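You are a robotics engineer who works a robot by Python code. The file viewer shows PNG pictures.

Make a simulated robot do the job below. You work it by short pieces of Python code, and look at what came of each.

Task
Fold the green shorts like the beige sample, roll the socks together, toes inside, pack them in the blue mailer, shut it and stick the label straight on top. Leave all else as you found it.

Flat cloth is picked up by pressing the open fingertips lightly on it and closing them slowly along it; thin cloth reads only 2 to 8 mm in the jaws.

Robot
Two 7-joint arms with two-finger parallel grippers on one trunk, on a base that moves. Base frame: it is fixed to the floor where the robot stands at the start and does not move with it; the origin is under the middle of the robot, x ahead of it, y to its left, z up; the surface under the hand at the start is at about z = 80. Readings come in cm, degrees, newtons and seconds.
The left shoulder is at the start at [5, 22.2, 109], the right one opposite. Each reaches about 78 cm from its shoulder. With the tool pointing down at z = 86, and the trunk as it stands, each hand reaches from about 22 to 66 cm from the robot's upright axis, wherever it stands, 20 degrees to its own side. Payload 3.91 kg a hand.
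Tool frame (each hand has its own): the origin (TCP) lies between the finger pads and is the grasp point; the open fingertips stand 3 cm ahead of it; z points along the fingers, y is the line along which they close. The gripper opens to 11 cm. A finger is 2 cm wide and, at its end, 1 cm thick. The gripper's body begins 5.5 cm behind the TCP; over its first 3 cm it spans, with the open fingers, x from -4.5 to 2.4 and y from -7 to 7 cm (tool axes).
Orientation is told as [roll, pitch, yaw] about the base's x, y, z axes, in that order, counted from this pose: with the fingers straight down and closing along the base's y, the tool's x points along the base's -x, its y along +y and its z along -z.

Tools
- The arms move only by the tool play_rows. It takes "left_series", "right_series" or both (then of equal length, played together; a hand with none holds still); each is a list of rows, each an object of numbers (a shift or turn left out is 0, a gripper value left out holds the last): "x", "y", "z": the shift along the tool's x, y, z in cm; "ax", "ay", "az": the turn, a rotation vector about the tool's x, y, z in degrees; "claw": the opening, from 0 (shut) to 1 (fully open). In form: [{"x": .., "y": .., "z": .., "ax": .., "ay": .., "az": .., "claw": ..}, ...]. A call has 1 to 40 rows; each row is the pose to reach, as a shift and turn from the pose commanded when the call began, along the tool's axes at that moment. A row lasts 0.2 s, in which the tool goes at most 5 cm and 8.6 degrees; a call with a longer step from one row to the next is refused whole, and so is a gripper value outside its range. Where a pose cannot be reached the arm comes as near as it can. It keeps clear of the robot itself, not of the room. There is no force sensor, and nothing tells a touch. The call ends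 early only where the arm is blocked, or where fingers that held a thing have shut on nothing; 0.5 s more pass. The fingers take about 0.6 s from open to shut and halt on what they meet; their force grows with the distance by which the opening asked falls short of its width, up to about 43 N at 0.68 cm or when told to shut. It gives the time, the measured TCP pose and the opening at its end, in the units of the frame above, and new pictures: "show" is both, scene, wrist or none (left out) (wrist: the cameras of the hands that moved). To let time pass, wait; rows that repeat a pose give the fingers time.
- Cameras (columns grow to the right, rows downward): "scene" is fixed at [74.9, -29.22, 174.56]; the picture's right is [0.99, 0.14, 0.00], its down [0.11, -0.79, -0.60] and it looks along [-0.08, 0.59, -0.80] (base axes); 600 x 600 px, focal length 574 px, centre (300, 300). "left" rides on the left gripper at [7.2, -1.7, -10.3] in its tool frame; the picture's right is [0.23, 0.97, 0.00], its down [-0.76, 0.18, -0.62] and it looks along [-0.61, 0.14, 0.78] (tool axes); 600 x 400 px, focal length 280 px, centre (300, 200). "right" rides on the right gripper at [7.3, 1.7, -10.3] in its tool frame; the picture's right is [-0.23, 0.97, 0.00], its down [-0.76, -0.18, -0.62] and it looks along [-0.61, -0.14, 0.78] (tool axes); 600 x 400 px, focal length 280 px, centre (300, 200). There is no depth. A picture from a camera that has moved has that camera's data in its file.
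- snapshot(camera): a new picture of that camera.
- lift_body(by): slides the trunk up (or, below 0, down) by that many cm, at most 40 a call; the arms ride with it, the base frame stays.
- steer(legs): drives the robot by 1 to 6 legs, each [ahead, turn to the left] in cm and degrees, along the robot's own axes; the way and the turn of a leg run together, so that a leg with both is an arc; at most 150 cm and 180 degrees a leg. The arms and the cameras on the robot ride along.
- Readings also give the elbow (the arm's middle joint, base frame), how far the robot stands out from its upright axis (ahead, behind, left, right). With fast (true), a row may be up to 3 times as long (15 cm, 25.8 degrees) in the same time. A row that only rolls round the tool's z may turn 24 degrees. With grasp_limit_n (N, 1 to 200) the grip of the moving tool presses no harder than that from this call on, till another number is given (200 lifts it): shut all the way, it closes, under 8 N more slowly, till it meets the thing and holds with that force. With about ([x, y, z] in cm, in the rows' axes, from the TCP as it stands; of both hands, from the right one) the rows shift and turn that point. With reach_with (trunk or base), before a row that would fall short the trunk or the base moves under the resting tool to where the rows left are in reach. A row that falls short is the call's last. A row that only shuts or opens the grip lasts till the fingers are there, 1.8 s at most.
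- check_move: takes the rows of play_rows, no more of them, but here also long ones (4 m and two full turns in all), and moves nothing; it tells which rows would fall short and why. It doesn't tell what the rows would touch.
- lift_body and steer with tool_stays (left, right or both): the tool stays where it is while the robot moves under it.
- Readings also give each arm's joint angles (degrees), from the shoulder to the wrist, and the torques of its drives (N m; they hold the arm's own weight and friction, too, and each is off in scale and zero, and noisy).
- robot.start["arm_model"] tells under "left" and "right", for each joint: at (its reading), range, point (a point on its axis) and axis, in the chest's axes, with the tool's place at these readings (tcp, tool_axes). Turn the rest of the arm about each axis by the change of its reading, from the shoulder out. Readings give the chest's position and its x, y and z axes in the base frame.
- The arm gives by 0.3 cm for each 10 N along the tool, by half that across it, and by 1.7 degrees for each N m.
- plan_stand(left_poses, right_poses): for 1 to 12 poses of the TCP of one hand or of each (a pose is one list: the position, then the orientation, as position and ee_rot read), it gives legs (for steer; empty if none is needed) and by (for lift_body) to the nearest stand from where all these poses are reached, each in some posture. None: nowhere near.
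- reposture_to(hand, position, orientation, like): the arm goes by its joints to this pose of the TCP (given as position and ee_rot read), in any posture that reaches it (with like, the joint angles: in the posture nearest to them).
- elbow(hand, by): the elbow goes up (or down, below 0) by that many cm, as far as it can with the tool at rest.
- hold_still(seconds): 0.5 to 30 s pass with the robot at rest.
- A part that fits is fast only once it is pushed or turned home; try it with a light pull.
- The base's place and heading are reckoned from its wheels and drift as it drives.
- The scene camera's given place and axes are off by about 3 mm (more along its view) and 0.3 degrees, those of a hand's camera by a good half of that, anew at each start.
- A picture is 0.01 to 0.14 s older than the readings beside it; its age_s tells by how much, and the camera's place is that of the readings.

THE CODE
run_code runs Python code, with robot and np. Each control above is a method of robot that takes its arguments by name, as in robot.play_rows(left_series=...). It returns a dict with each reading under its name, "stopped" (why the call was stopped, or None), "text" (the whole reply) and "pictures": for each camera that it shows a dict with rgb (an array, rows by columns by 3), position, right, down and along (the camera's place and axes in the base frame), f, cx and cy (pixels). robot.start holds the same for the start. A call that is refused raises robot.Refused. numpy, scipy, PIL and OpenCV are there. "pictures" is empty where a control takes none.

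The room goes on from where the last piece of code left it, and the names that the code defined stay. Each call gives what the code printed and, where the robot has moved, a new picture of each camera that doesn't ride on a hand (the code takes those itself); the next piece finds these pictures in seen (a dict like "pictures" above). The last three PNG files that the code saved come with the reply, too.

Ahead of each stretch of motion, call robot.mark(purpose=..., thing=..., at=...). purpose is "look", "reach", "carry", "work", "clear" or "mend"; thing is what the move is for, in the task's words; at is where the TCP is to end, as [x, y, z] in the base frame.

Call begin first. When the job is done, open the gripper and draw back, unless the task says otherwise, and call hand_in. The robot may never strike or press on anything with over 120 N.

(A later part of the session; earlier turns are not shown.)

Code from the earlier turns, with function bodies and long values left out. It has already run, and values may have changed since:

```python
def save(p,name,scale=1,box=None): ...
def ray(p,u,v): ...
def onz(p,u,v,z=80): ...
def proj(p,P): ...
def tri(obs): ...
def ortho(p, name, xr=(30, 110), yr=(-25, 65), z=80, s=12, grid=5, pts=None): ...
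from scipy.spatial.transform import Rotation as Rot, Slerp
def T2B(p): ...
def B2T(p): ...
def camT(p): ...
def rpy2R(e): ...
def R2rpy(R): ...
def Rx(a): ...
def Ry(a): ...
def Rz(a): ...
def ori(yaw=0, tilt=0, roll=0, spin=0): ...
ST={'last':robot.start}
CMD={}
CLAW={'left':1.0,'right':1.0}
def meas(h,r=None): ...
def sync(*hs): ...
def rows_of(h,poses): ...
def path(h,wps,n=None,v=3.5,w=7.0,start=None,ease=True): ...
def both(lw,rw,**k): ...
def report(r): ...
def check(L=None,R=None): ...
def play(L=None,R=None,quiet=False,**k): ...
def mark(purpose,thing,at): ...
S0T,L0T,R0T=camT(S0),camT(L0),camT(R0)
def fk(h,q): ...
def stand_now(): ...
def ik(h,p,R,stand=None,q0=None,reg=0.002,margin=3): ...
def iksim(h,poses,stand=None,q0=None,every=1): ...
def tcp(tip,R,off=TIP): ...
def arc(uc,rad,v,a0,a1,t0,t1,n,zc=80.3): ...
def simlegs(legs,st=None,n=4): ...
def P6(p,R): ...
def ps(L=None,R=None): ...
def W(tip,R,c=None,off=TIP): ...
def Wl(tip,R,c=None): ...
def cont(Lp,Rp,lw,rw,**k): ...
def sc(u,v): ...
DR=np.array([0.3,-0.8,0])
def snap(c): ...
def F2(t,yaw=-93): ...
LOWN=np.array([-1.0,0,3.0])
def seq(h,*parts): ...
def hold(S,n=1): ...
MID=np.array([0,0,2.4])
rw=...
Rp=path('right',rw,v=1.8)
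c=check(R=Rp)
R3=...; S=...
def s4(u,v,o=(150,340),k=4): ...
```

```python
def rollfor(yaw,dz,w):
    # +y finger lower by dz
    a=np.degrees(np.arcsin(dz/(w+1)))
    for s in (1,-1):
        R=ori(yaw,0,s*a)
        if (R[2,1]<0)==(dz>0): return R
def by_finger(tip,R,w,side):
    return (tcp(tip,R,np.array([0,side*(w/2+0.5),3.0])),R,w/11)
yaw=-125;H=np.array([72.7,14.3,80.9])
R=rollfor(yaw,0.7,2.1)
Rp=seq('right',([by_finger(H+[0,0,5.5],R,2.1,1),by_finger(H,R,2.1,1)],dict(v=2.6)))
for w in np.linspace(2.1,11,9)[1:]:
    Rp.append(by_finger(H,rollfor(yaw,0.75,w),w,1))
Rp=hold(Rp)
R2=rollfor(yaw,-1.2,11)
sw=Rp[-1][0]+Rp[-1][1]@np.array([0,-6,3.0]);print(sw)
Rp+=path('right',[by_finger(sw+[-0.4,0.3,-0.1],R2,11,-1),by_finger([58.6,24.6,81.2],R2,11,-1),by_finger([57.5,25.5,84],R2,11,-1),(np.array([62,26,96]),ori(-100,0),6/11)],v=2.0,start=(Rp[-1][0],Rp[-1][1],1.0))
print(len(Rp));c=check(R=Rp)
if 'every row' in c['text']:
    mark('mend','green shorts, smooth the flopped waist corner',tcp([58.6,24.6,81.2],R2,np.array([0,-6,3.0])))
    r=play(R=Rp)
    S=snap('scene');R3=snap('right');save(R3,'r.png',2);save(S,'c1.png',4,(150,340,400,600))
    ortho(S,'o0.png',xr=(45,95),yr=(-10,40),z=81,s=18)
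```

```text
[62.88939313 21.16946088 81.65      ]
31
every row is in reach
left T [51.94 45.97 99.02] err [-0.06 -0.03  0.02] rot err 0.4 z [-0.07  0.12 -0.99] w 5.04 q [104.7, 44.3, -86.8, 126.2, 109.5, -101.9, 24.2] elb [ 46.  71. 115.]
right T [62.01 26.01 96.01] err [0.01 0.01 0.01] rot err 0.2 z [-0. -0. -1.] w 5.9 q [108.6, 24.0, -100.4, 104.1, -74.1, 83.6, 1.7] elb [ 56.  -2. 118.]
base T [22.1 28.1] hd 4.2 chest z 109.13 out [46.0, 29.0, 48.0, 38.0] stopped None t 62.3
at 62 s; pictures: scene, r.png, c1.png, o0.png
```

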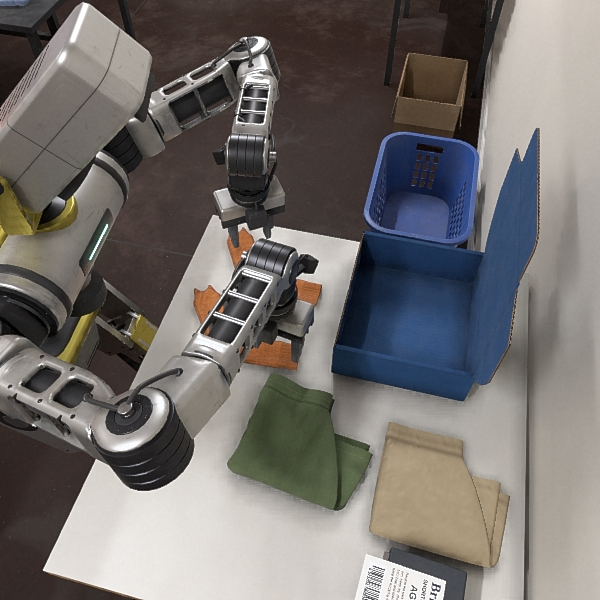

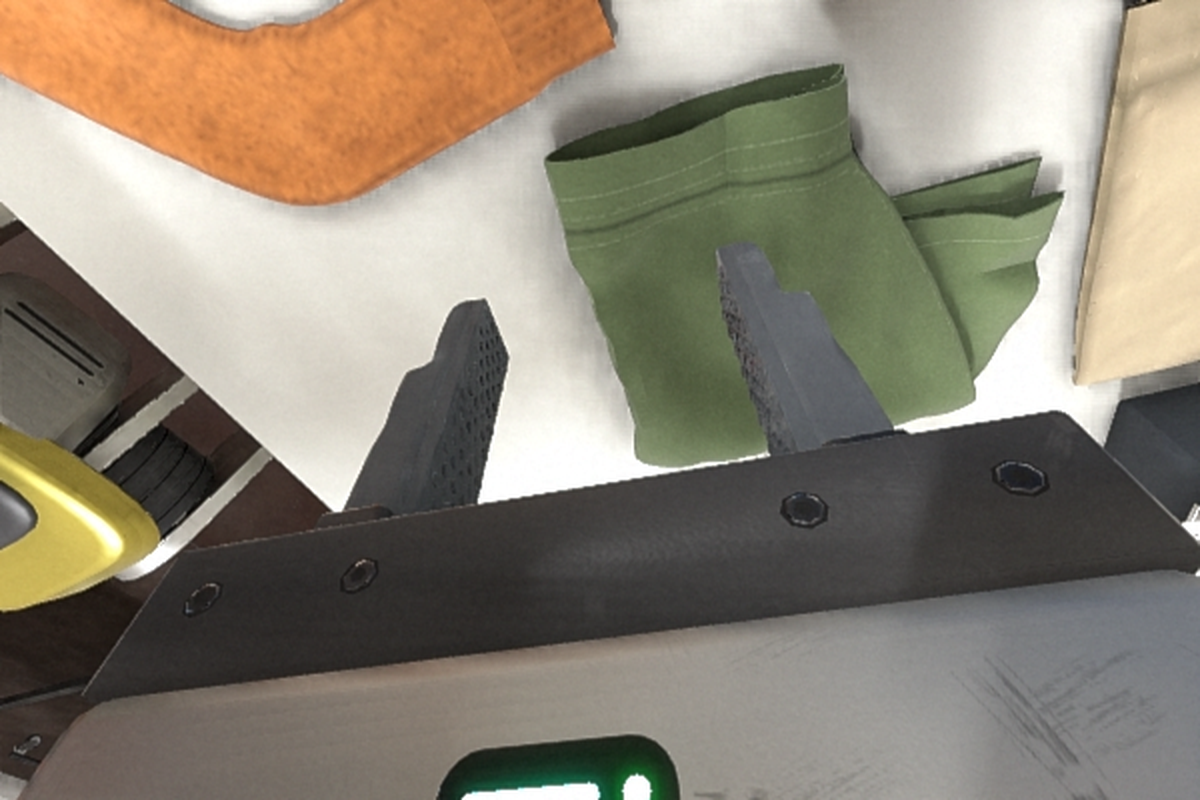

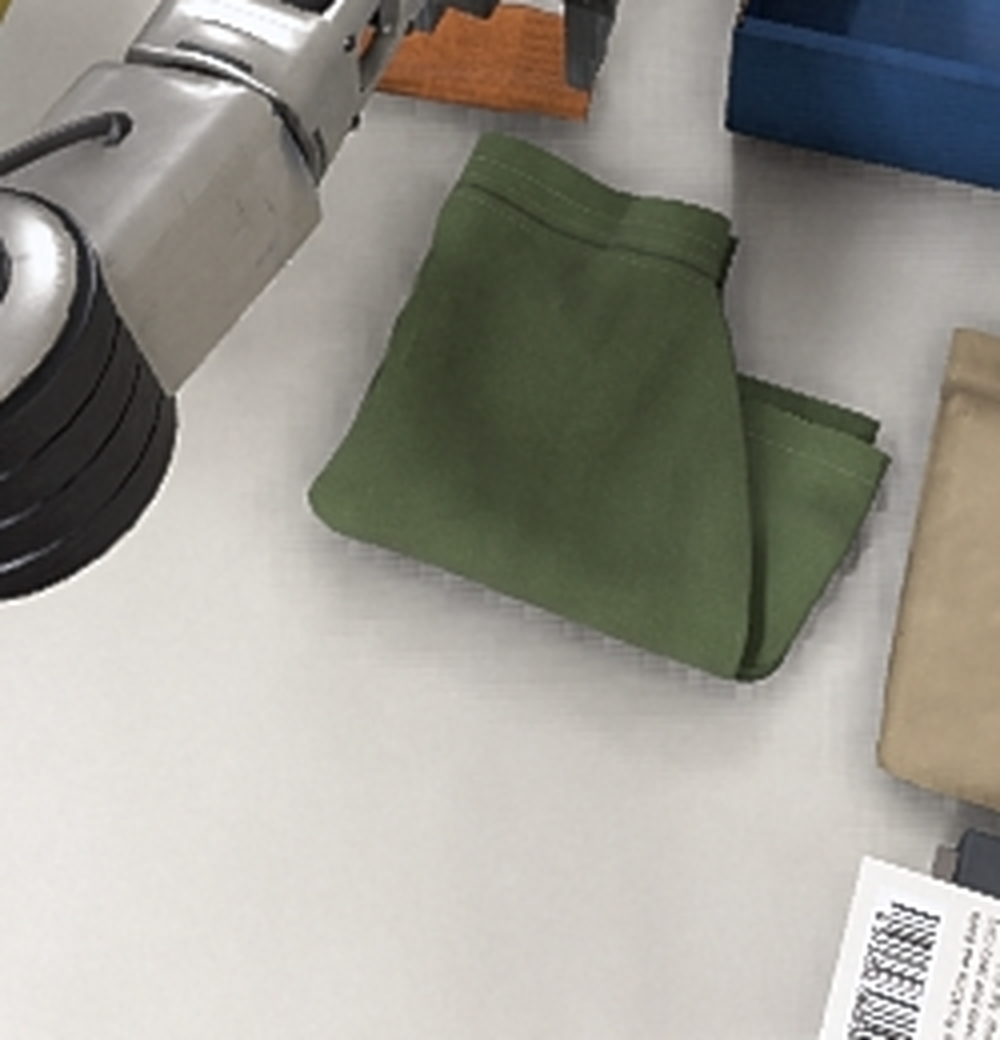

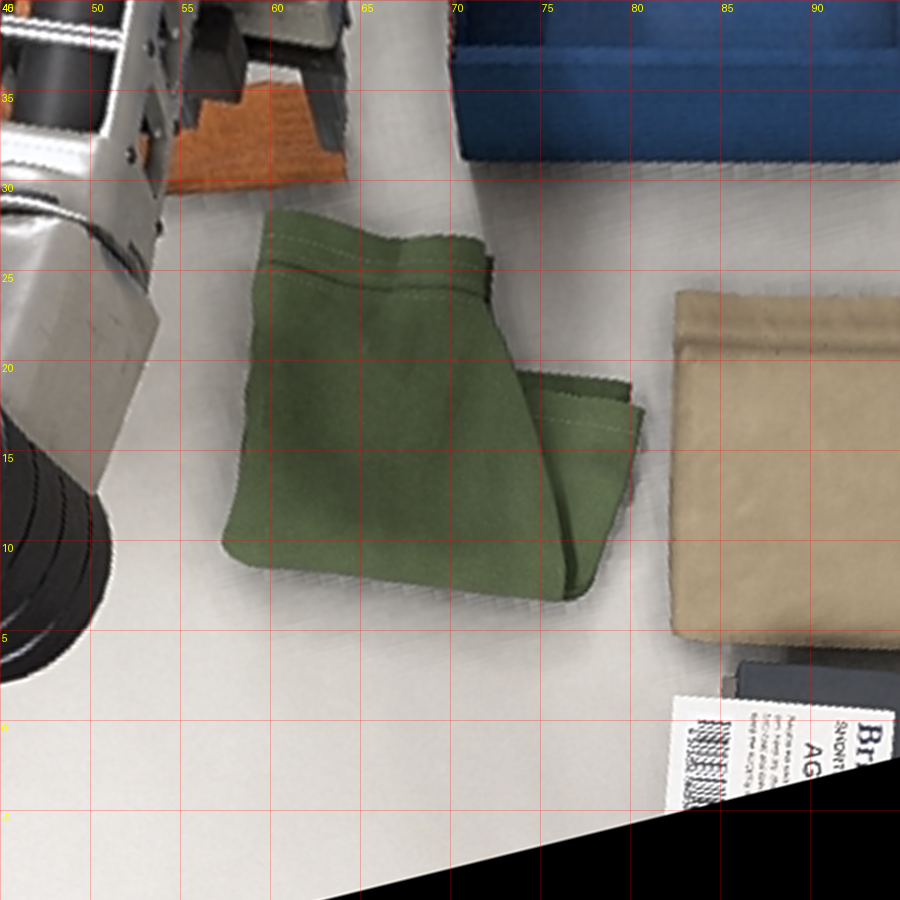

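```python
L6=snap('left')
ortho(L6,'o1.png',xr=(33,72),yr=(25,68),z=80.8,s=22)
S0c=dict(S0T);S0c['position']=S0T['position']+DR
ortho(S0c,'o0.png',xr=(33,72),yr=(25,68),z=80.8,s=22)
print('A toe tip',tri([(S0c,390/2,577/2),(L6,262/1.5,9/1.5)]),tri([(S0c,420/2,570/2),(L6,316/1.5,23/1.5)]))
print('B cuff',tri([(S0c,644/2,569/2),(L6,595/1.5,242/1.5)]))
print('A cuff',tri([(S0c,602/2,691/2),(L6,440/1.5,343/1.5)]))
q=ST['last']['left_joint angles']
for p,yaw in [([55,45,95],-90),([55,40,97],-70),([60,38,97],-55),([62,45,97],-30)]:
  for t in (50,70,90):
    R=ori(yaw,t);q2,e1,e2,pts=ik('left',p,R,q0=q);print(p,yaw,t,np.round(q2),e1,e2,np.round(pts[3]),np.round(pts[5]))
q2[6]+=10;print(Rot.from_matrix(fk('left',q2-[0,0,0,0,0,0,10])[1].T@fk('left',q2)[1]).as_rotvec(degrees=True))
```

```text
A toe tip (array([39.21814092, 43.8041326 , 80.82049843]), [0.12, 0.12]) (array([41.75047202, 45.55052336, 80.66105245]), [0.01, 0.01])
B cuff (array([64.42139978, 50.40320741, 81.62046457]), [0.16, 0.16])
A cuff (array([63.68108447, 35.38330074, 80.99992127]), [0.12, 0.12])
[55, 45, 95] -90 50 [ 78.  73. -80. 124. 125. -56. -56.] 0.0 0.0 [ 34.  79. 107.] [ 55.  60. 107.]
[55, 45, 95] -90 70 [ 64.  76. -77. 120. 149. -51. -83.] 0.0 0.0 [ 32.  79. 105.] [ 55.  63. 102.]
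[55, 45, 95] -90 90 [ 28.  69. -46. 114. 161. -57. -98.] 0.0 0.0 [30. 78. 99.] [55. 64. 95.]
[55, 40, 97] -70 50 [ 85.  70. -85. 138.  97. -42.  -9.] 0.0 0.0 [ 36.  79. 108.] [ 50.  54. 109.]
[55, 40, 97] -70 70 [ 69.  77. -81. 138. 117. -20. -42.] 0.0 0.0 [ 31.  80. 106.] [ 49.  57. 104.]
[55, 40, 97] -70 90 [ -3.  47. -10. 133. 114. -41. -58.] 0.0 0.0 [25. 72. 88.] [48. 58. 97.]
[60, 38, 97] -55 50 [ 83.  59. -82. 135.  72. -46.  22.] 0.0 0.0 [ 40.  76. 107.] [ 52.  50. 109.]
[60, 38, 97] -55 70 [ 62.  66. -74. 137.  52. -24.  26.] 0.0 0.0 [ 36.  78. 103.] [ 50.  53. 104.]
[60, 38, 97] -55 90 [ 70.  67. -97. 134. 105.  16. -38.] 0.0 0.0 [ 36.  78. 104.] [49. 54. 97.]
[62, 45, 97] -30 50 [ 84.  67. -83. 139.  54. -55.  48.] 0.0 0.0 [ 37.  78. 108.] [ 49.  52. 109.]
[62, 45, 97] -30 70 [ 70.  74. -84. 141.  16. -35.  67.] 0.89 1.6 [ 33.  79. 106.] [ 48.  55. 103.]
[62, 45, 97] -30 90 [ 58.  74. -88. 140. -45. -36. 110.] 0.0 0.0 [ 32.  79. 104.] [46. 54. 97.]
[  0.00000075   0.0000015  -10.        ]
at 62 s; pictures: o1.png, o0.png
```

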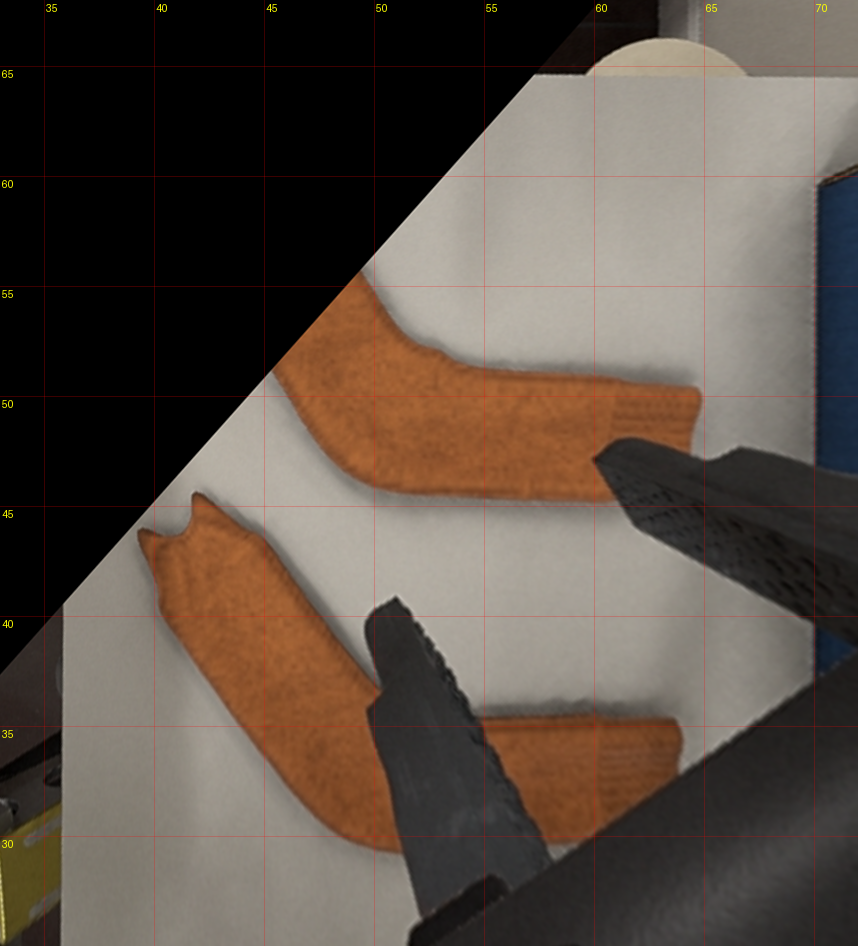

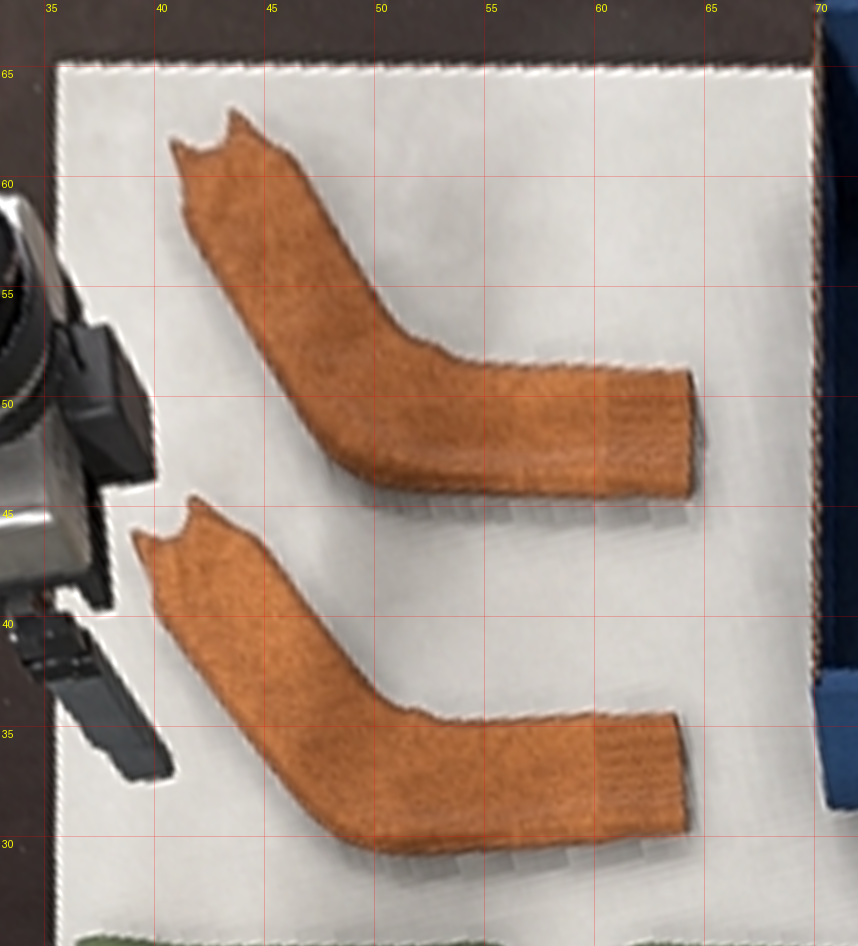

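```python
END=np.array([0,0,3.0])
RLt=ori(-52,-14);RRc=ori(-88,0)
tA=np.array([42.9,41.0,80.45]);cA=np.array([60.7,32.7,80.4])
lw=[W(tA+[0,0,5],RLt,3.8/11,LOWN),W(tA-[0,0,.1],RLt,None,LOWN)]
rw=[W(cA+[0,0,5],RRc,4.0/11,END),W(cA,RRc,None,END)]
Lp,Rp=both(lw[:1],rw[:1],v=3.2)
Lp,Rp=cont(Lp,Rp,lw[1:],rw[1:],v=1.4)
print(len(Lp));c=check(Lp,Rp)
if 'every row' in c['text']:
    mark('reach','near sock, toe and cuff',lw[-1][0])
    r=play(Lp,Rp)
    L3=snap('left');R3=snap('right');save(L3,'l.png',1.5);save(R3,'r.png',1.5)
```

```text
11
every row is in reach
left T [42.74 41.21 83.46] err [-0.01  0.02 -0.04] rot err 0.1 z [-0.15  0.19 -0.97] w 3.84 q [87.7, 29.1, -106.4, 137.4, 86.6, -88.3, 52.5] elb [ 51.  65. 107.]
right T [60.68 32.71 83.35] err [-0.02  0.01 -0.05] rot err 0.2 z [-0. -0. -1.] w 3.91 q [94.8, 9.7, -108.2, 96.2, -86.9, 72.4, -2.4] elb [ 58.   5. 111.]
base T [22.1 28.1] hd 4.2 chest z 109.16 out [44.0, 29.0, 41.0, 31.0] stopped None t 64.9
at 65 s; pictures: scene, l.png, r.png
```

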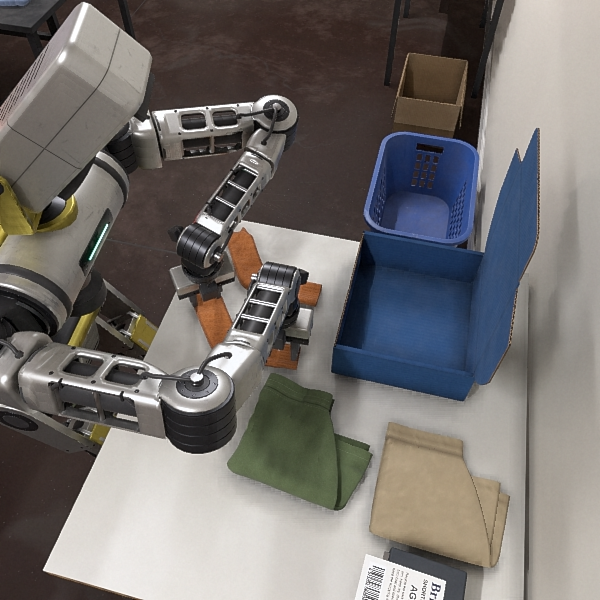

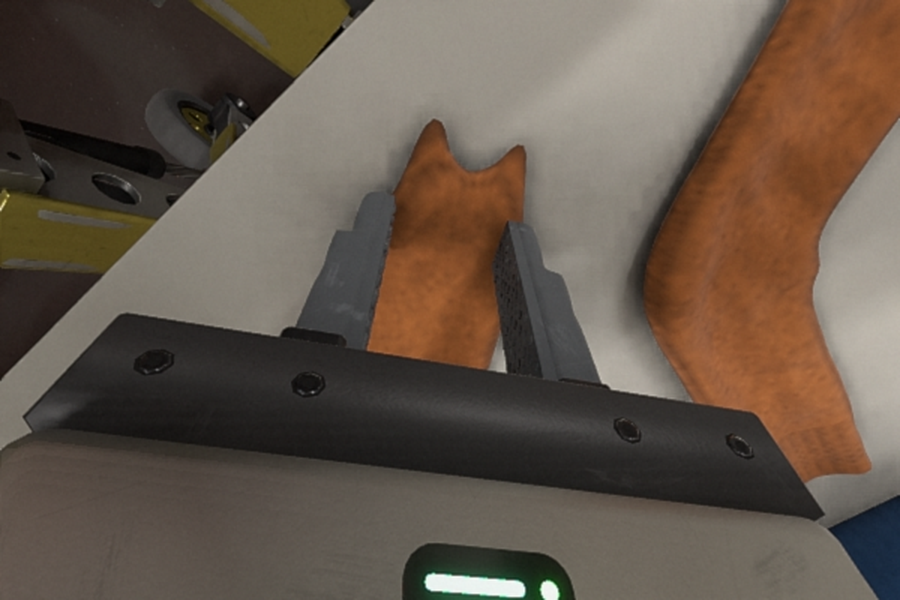

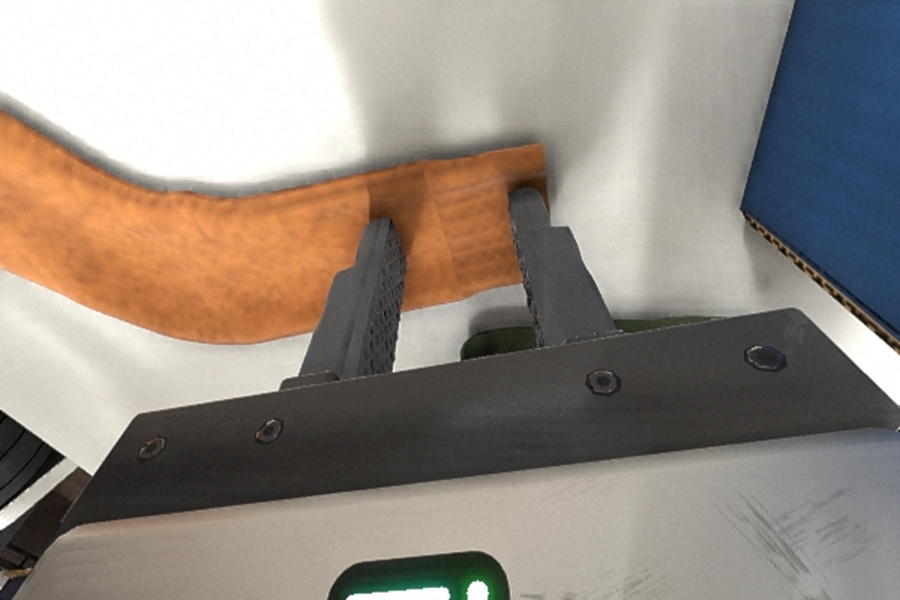

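```python
tA2=np.array([42.9,41.0,80.08]);cA2=np.array([60.7,32.7,80.1])
Lp=[W(tA2,RLt,None,LOWN)]*2;Rp=[W(cA2,RRc,None,END)]*2
Lp+=path('left',[W(tA2,RLt,0,LOWN)],n=8,ease=False,start=Lp[-1]);Rp+=path('right',[W(cA2+[-0.9,0,0],RRc,0,END)],n=8,ease=False,start=Rp[-1])
Lp=hold(Lp);Rp=hold(Rp)
Lp+=path('left',[W(tA2+[0.3,-0.2,5],RLt,None,LOWN)],n=4,start=Lp[-1]);Rp+=path('right',[W(cA2+[-1.2,0,5],RRc,None,END)],n=4,start=Rp[-1])
mark('carry','near sock onto the other sock',Lp[-1][0])
r=play(Lp,Rp)
L3=snap('left');R3=snap('right');save(L3,'l.png',1.5);save(R3,'r.png',1.5)
```

```text
left T [42.99 41.   88.21] err [-0.06  0.01 -0.02] rot err 0.4 z [-0.14  0.19 -0.97] w 0.42 q [93.1, 29.6, -99.0, 138.9, 96.9, -91.5, 52.5] elb [ 51.  66. 110.]
right T [59.58 32.69 88.09] err [ 0.08 -0.01 -0.01] rot err 0.3 z [-0. -0. -1.] w 0.38 q [99.5, 11.2, -104.0, 100.0, -82.6, 76.6, -0.7] elb [ 58.   5. 113.]
base T [22.1 28.1] hd 4.2 chest z 109.15 out [43.0, 29.0, 41.0, 32.0] stopped None t 68.4
at 69 s; pictures: scene, l.png, r.png
```

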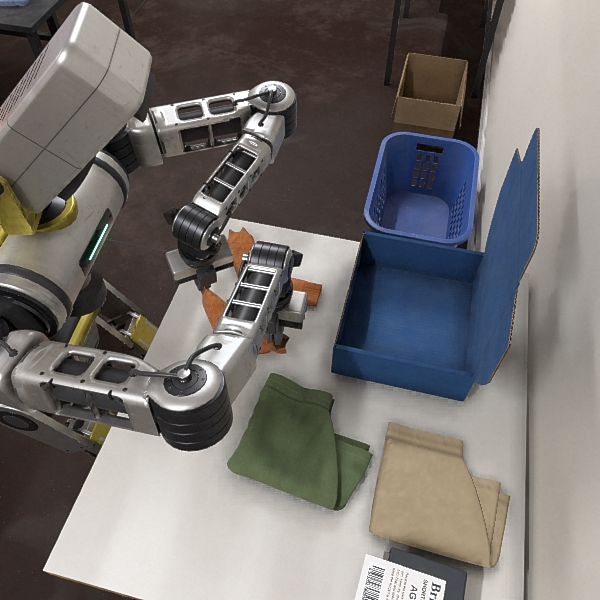

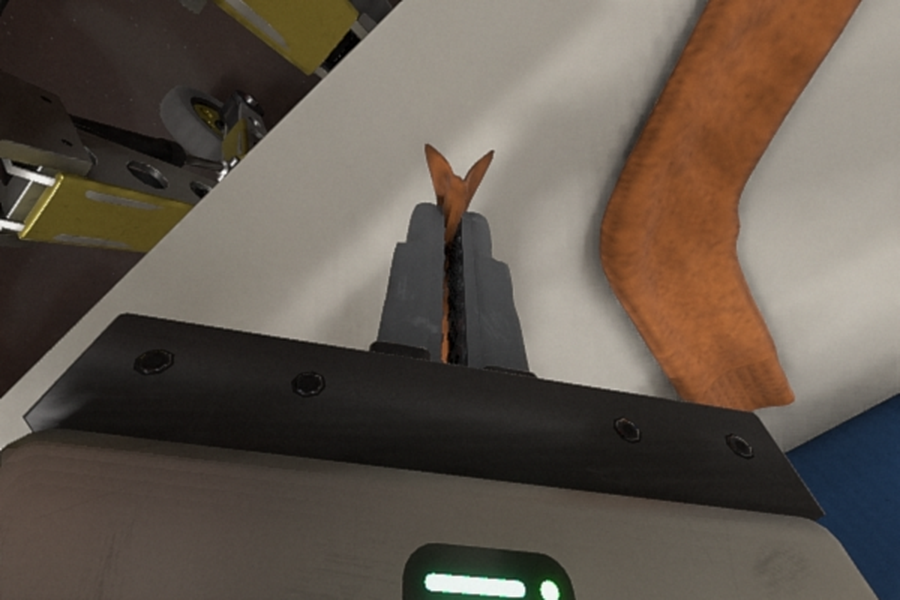

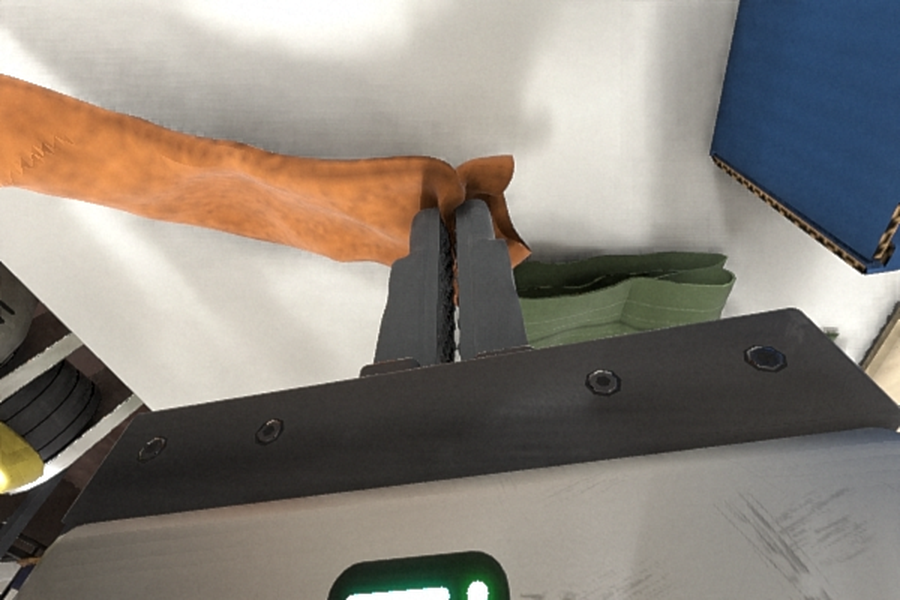

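```python
tB=np.array([44.3,58.5,80.0]);cB=np.array([60.1,48.3,80.0]);n=np.array([0.52,0.85,0])
RLb=ori(-58,-15);RRb=ori(-93,0)
lw=[W([43.1,44,88.8],RLt,None,LOWN),W(tB-4.5*n+[0.6,0,8.5],RLb,None,LOWN),W(tB-1.5*n+[0,0,5],RLb,None,LOWN),W(tB+[0,0,1.2],RLb,None,LOWN)]
rw=[W([58.8,35.5,88.8],RRc,None,END),W(cB-4.5*n+[0.4,0,8.5],RRb,None,END),W(cB-1.5*n+[0,0,5],RRb,None,END),W(cB+[0,0,1.2],RRb,None,END)]
Lp,Rp=both(lw,rw,v=2.2)
print(len(Lp));c=check(Lp,Rp)
if 'every row' in c['text']:
    mark('carry','near sock onto the other sock',Lp[-1][0])
    r=play(Lp,Rp)
    S=snap('scene');L3=snap('left');R3=snap('right');save(L3,'l.png',1.5);save(R3,'r.png',1.5);save(S,'c1.png',5,(190,180,370,360))
```

```text
14
left hand would fall short: row 5, 6, 7, 8, 9, 10, 11, 12, 13 (row 5: joint 4 at its end (1 is at the shoulder); short by 0.8 cm and 0.0 degrees; another posture of the arm reaches the last pose; with reach_with the robot looks for a place from which the rows are in reach)
at 69 s; pictures: scene
```

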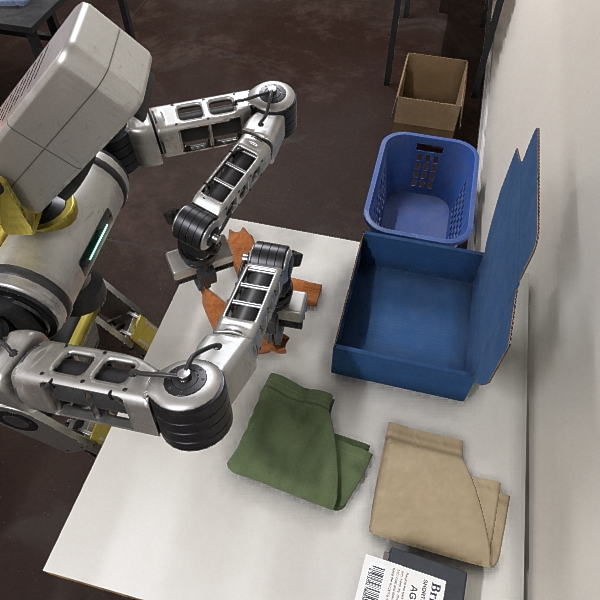

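```python
st=list(stand_now());st[3]+=12
iksim('left',Lp,st,every=2);iksim('right',Rp,st,every=4)
mark('carry','near sock onto the other sock',Lp[-1][0])
r=robot.lift_body(by=12,tool_stays='both');ST['last']=r;report(r);sync()
Lp,Rp=both(lw,rw,v=2.2)
print(len(Lp));c=check(Lp,Rp)
if 'every row' in c['text']:
    r=play(Lp,Rp)
    S=snap('scene');L3=snap('left');R3=snap('right');save(L3,'l.png',1.5);save(R3,'r.png',1.5);save(S,'c1.png',5,(190,180,370,360))
```

```text
left 0 [43.  41.2 88.6] [  80   28 -114  131   74  -84   50] 0.0 0.0 elb [ 51.  65. 115.] wr [ 46.  38. 107.]
left 2 [43.  43.1 91.5] [  84   33 -113  136   78  -85   49] 0.0 0.0 elb [ 50.  67. 118.] wr [ 46.  39. 110.]
left 4 [42.8 46.8 91.9] [  86   42 -115  139   76  -85   42] 0.0 0.0 elb [ 47.  71. 119.] wr [ 46.  43. 110.]
left 6 [42.6 51.6 91.8] [  88   53 -118  141   73  -85   30] 0.27 0.7 elb [ 43.  75. 119.] wr [ 46.  48. 110.]
left 7 [42.5 53.7 91.7] [  88   59 -119  141   72  -86   24] 0.41 1.0 elb [ 40.  76. 119.] wr [ 46.  50. 110.]
left 8 [42.5 55.4 91.4] [  87   63 -119  141   70  -86   19] 0.33 0.8 elb [ 38.  77. 119.] wr [ 46.  51. 110.]
left 10 [43.5 57.6 87.6] [  83   65 -123  136   63  -81   14] 0.0 0.0 elb [ 37.  78. 118.] wr [ 46.  53. 106.]
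left 12 [44.1 58.6 84.7] [  80   64 -124  130   59  -77   13] 0.0 0.0 elb [ 37.  78. 118.] wr [ 47.  54. 103.]
left 13 [44.2 58.7 84.4] [  80   64 -124  130   59  -76   13] 0.0 0.0 elb [ 38.  78. 117.] wr [ 47.  54. 103.]
right 0 [59.4 32.9 88.5] [  87    7 -113   94  -95   67    0] 0.0 0.0 elb [ 59.   6. 119.] wr [ 59.  33. 107.]
right 4 [58.6 37.7 91.8] [  90    0 -109   89  -90   71    3] 0.0 0.0 elb [ 58.  10. 120.] wr [ 59.  38. 111.]
right 8 [58.4 45.4 90.9] [  86  -15 -108   70  -88   73    2] 0.0 0.0 elb [ 56.  18. 118.] wr [ 58.  45. 110.]
right 12 [60.  48.2 84.6] [  63  -20  -90   52 -116   81   -9] 0.45 1.2 elb [ 52.  20. 109.] wr [ 60.  47. 104.]
right 13 [60.1 48.3 84.2] [  62  -20  -90   51 -117   80   -9] 0.52 1.4 elb [ 52.  20. 108.] wr [ 60.  47. 103.]
left T [43.   40.99 88.17] err [-0.05 -0.   -0.06] rot err 0.3 z [-0.14  0.19 -0.97] w 0.42 q [79.6, 27.0, -114.9, 130.6, 73.8, -83.2, 51.0] elb [ 51.  64. 115.]
right T [59.54 32.72 88.03] err [ 0.04  0.02 -0.07] rot err 0.3 z [-0. -0. -1.] w 0.38 q [87.9, 7.3, -114.2, 93.7, -93.8, 65.7, 0.1] elb [ 59.   6. 119.]
base T [22.1 28.1] hd 4.2 chest z 120.92 out [43.0, 29.0, 41.0, 30.0] stopped None t 71.0
14
every row is in reach
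left T [44.22 58.68 84.4 ] err [0.02 0.02 0.04] rot err 0.2 z [-0.14  0.22 -0.97] w 0.42 q [79.8, 63.9, -124.2, 129.7, 59.4, -76.3, 12.7] elb [ 38.  78. 117.]
right T [60.12 48.33 84.27] err [0.02 0.03 0.07] rot err 0.4 z [ 0.  0. -1.] w 0.38 q [69.8, -23.4, -103.1, 46.7, -100.7, 73.8, -9.2] elb [ 52.  22. 112.]
base T [22.1 28.1] hd 4.2 chest z 121.14 out [45.0, 29.0, 55.0, 29.0] stopped None t 74.2
at 74 s; pictures: scene, l.png, r.png, c1.png
```

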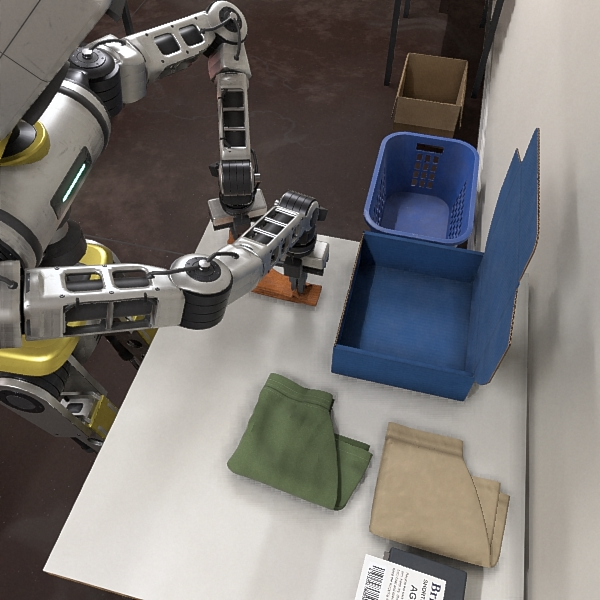

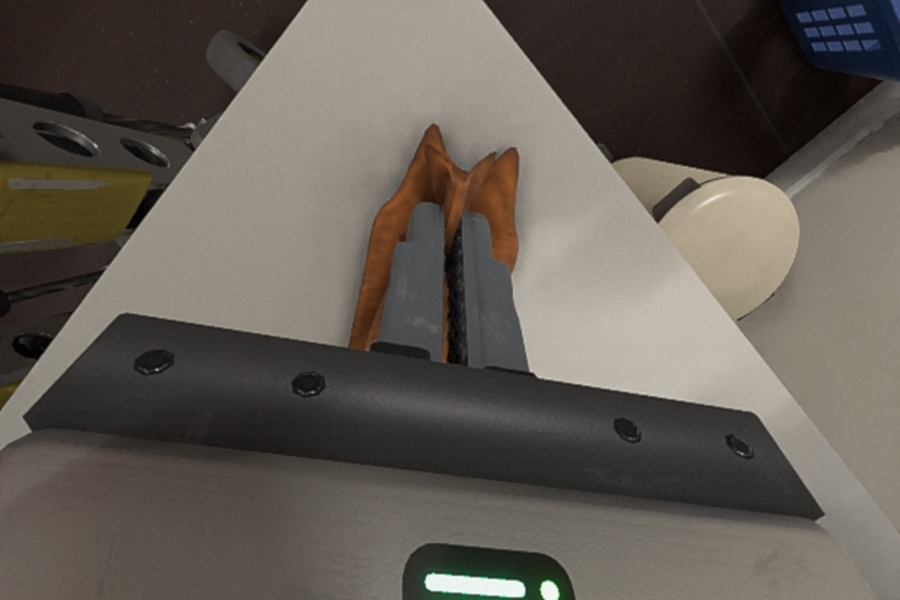

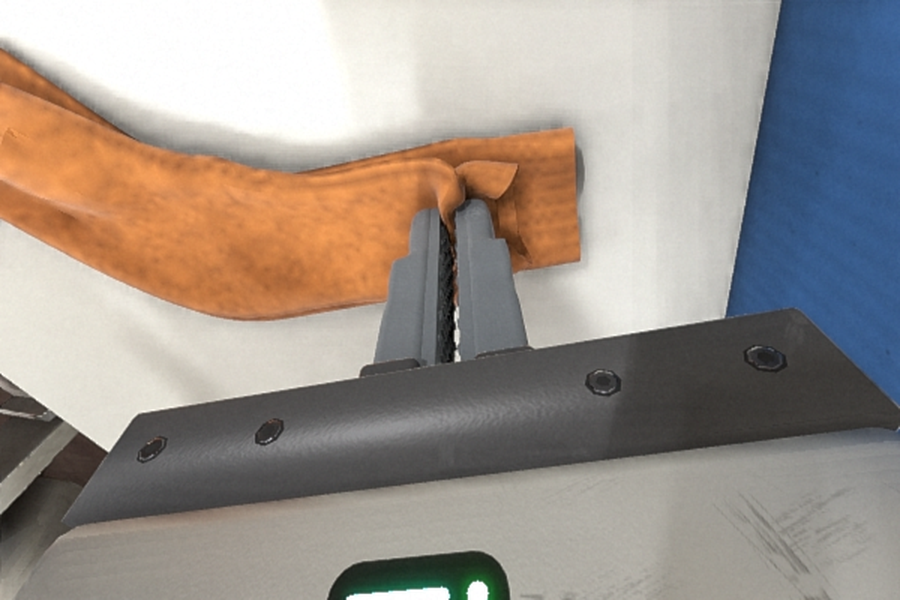

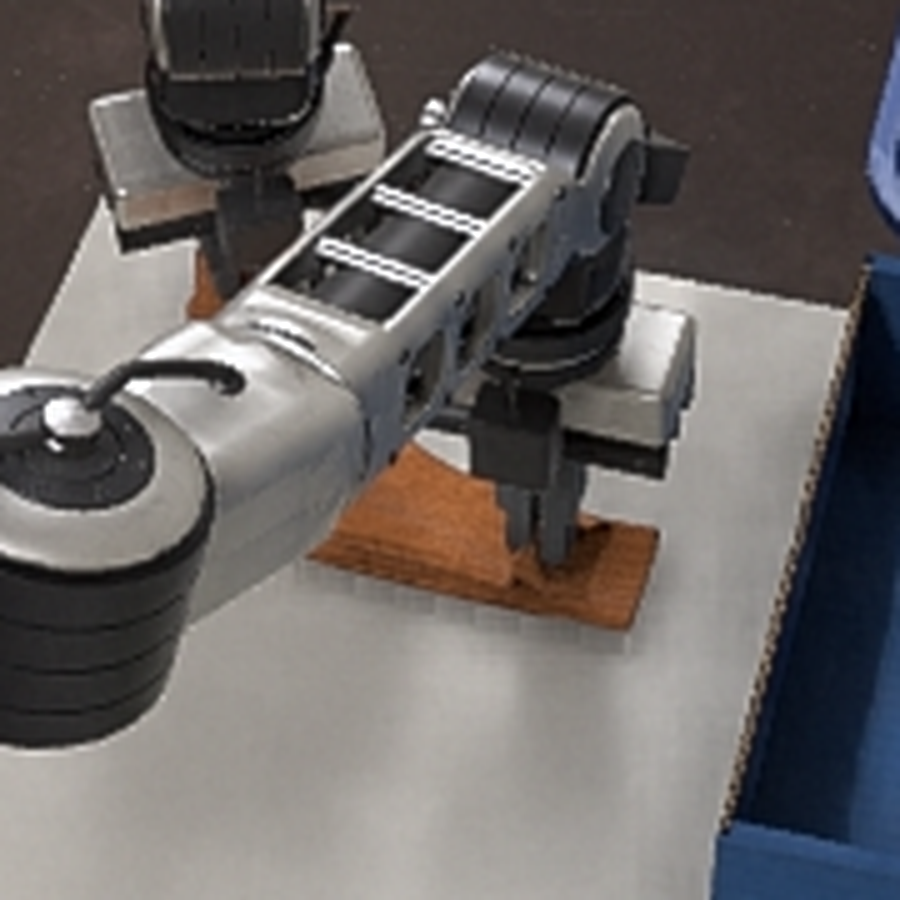

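```python
print(CMD['left'][0],CMD['right'][0],CLAW)
RRb2=ori(-93,-7)
lw=[W(tB+[0,0,0.7],RLb,None,LOWN),W(tB+[0,0,0.65],RLb,3.8/11,LOWN),W(tB+[1,2,9],ori(-58,-10),5/11,LOWN)]
rw=[W(cB+[0,-0.1,0.75],RRb2,None,END),W(cB+[0.9,-0.1,0.7],RRb2,4.2/11,END),W(cB+[0.9,-0.1,0.7],RRb2,None,END)]
Lp,Rp=both(lw[:1],rw[:1],v=0.6)
Lp+=path('left',lw[1:2],n=5,ease=False,start=(Lp[-1][0],Lp[-1][1],0.0));Rp+=path('right',rw[1:2],n=5,ease=False,start=(Rp[-1][0],Rp[-1][1],0.0))
Lp+=path('left',lw[2:],start=Lp[-1],v=2.6)
print(len(Lp));c=check(Lp,Rp+[(Rp[-1][0],Rp[-1][1],None)]*(len(Lp)-len(Rp)))
if 'every row' in c['text']:
    mark('clear','sock laid on the other sock',Lp[-1][0])
    r=play(Lp,Rp)
    S=snap('scene');L3=snap('left');R3=snap('right');save(L3,'l.png',1.5);save(R3,'r.png',1.5);save(S,'c1.png',5,(190,180,370,360))
```

```text
[44.19959689 58.66067856 84.35659652] [60.1 48.3 84.2] {'left': np.float64(0.0), 'right': np.float64(0.0)}
12
every row is in reach
left T [45.02 60.88 92.18] err [-0.03 -0.01  0.05] rot err 0.4 z [-0.1   0.15 -0.98] w 4.83 q [90.6, 79.3, -117.2, 137.6, 69.7, -82.5, -1.0] elb [ 31.  80. 120.]
right T [60.95 47.8  83.74] err [-0.03 -0.03  0.06] rot err 0.3 z [ 0.01  0.12 -0.99] w 4.22 q [69.4, -17.0, -102.2, 54.3, -102.1, 67.0, -8.1] elb [ 54.  19. 111.]
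base T [22.1 28.1] hd 4.2 chest z 121.13 out [46.0, 29.0, 58.0, 29.0] stopped None t 77.0
at 77 s; pictures: scene, l.png, r.png, c1.png
```

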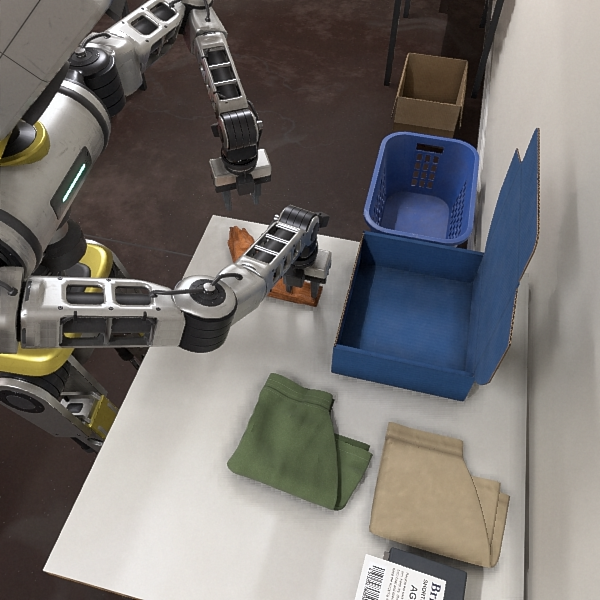

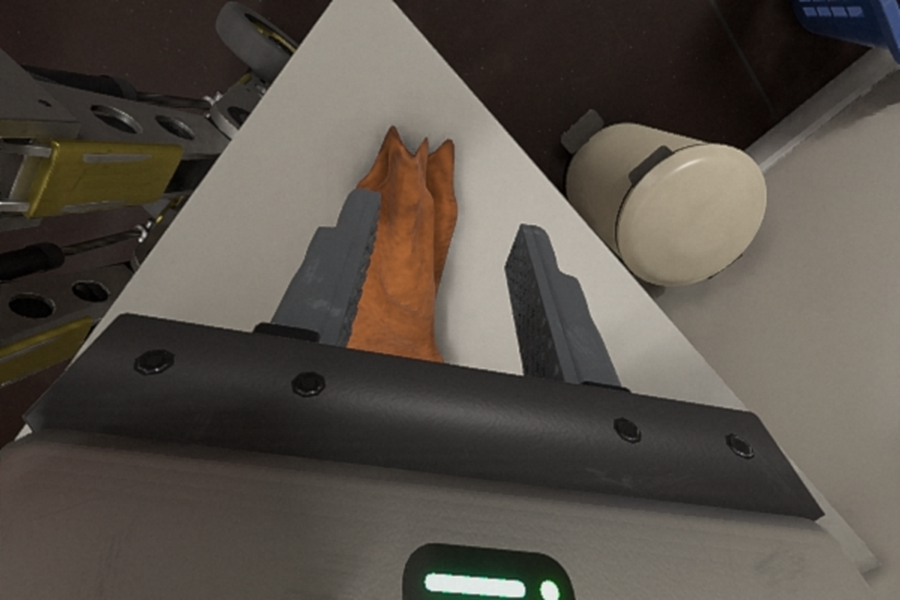

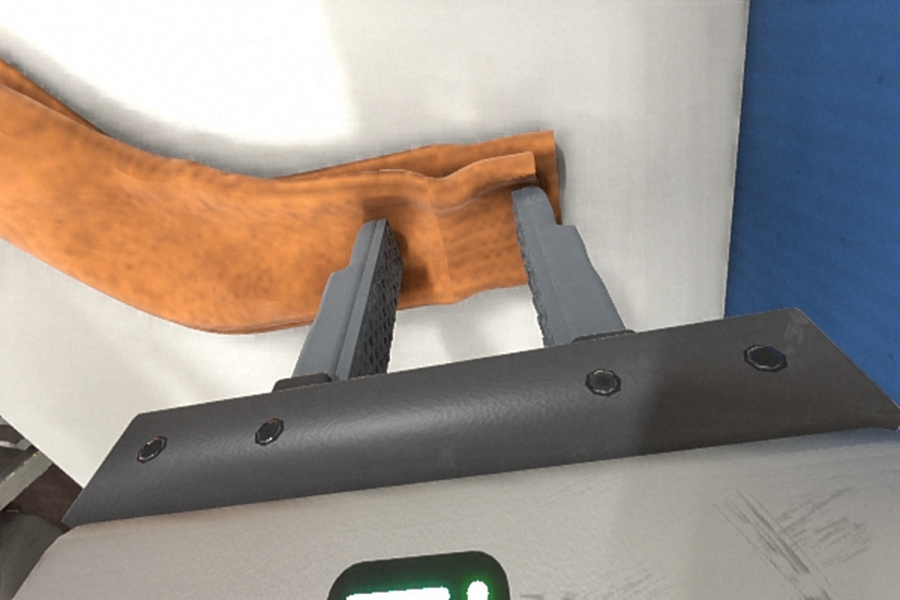

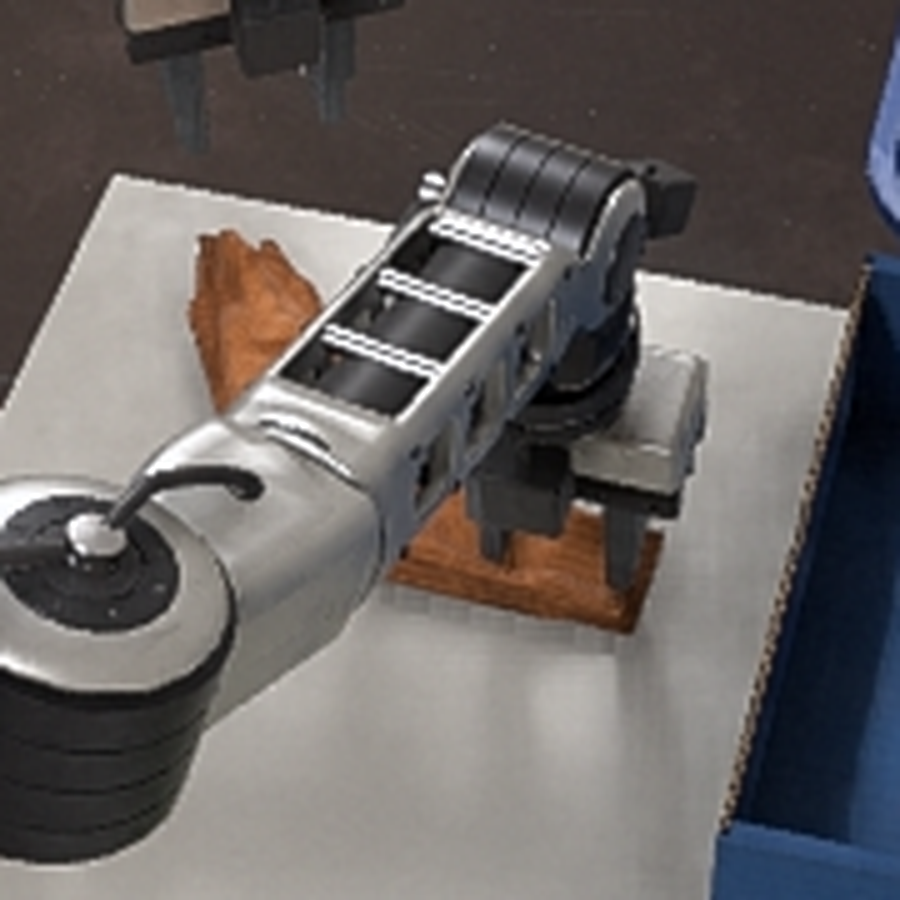

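```python
c2=np.array([60.6,48.1,80.35])
Rp=[W(c2+[0.1,0,0.3],RRb2,None,END),W(c2,RRb2,None,END),W(c2,RRb2,None,END)]
Rp+=path('right',[W(c2+[-0.3,0,0],RRb2,0,END)],n=8,ease=False,start=(Rp[-1][0],Rp[-1][1],4.2/11))
Rp=hold(Rp)
Rp+=path('right',[W(c2+[-0.8,-0.3,5],RRb2,None,END)],n=4,start=(Rp[-1][0],Rp[-1][1],0.0))
mark('reach','both socks, cuffs',Rp[-1][0])
r=play(R=Rp)
S=snap('scene');R3=snap('right');save(R3,'r.png',2);save(S,'c1.png',5,(190,180,370,360))
```

```text
left T [45.04 60.86 92.17] err [-0.01 -0.03  0.04] rot err 0.4 z [-0.1   0.15 -0.98] w 4.83 q [90.5, 79.1, -117.2, 137.6, 69.7, -82.5, -0.9] elb [ 31.  80. 120.]
right T [59.68 47.41 88.39] err [-0.1  -0.03  0.06] rot err 0.4 z [ 0.01  0.12 -0.99] w 0.63 q [75.0, -13.7, -100.0, 65.3, -101.1, 71.5, -1.3] elb [ 55.  17. 113.]
base T [22.1 28.1] hd 4.2 chest z 121.13 out [45.0, 29.0, 58.0, 29.0] stopped None t 86.4
at 86 s; pictures: scene, r.png, c1.png
```

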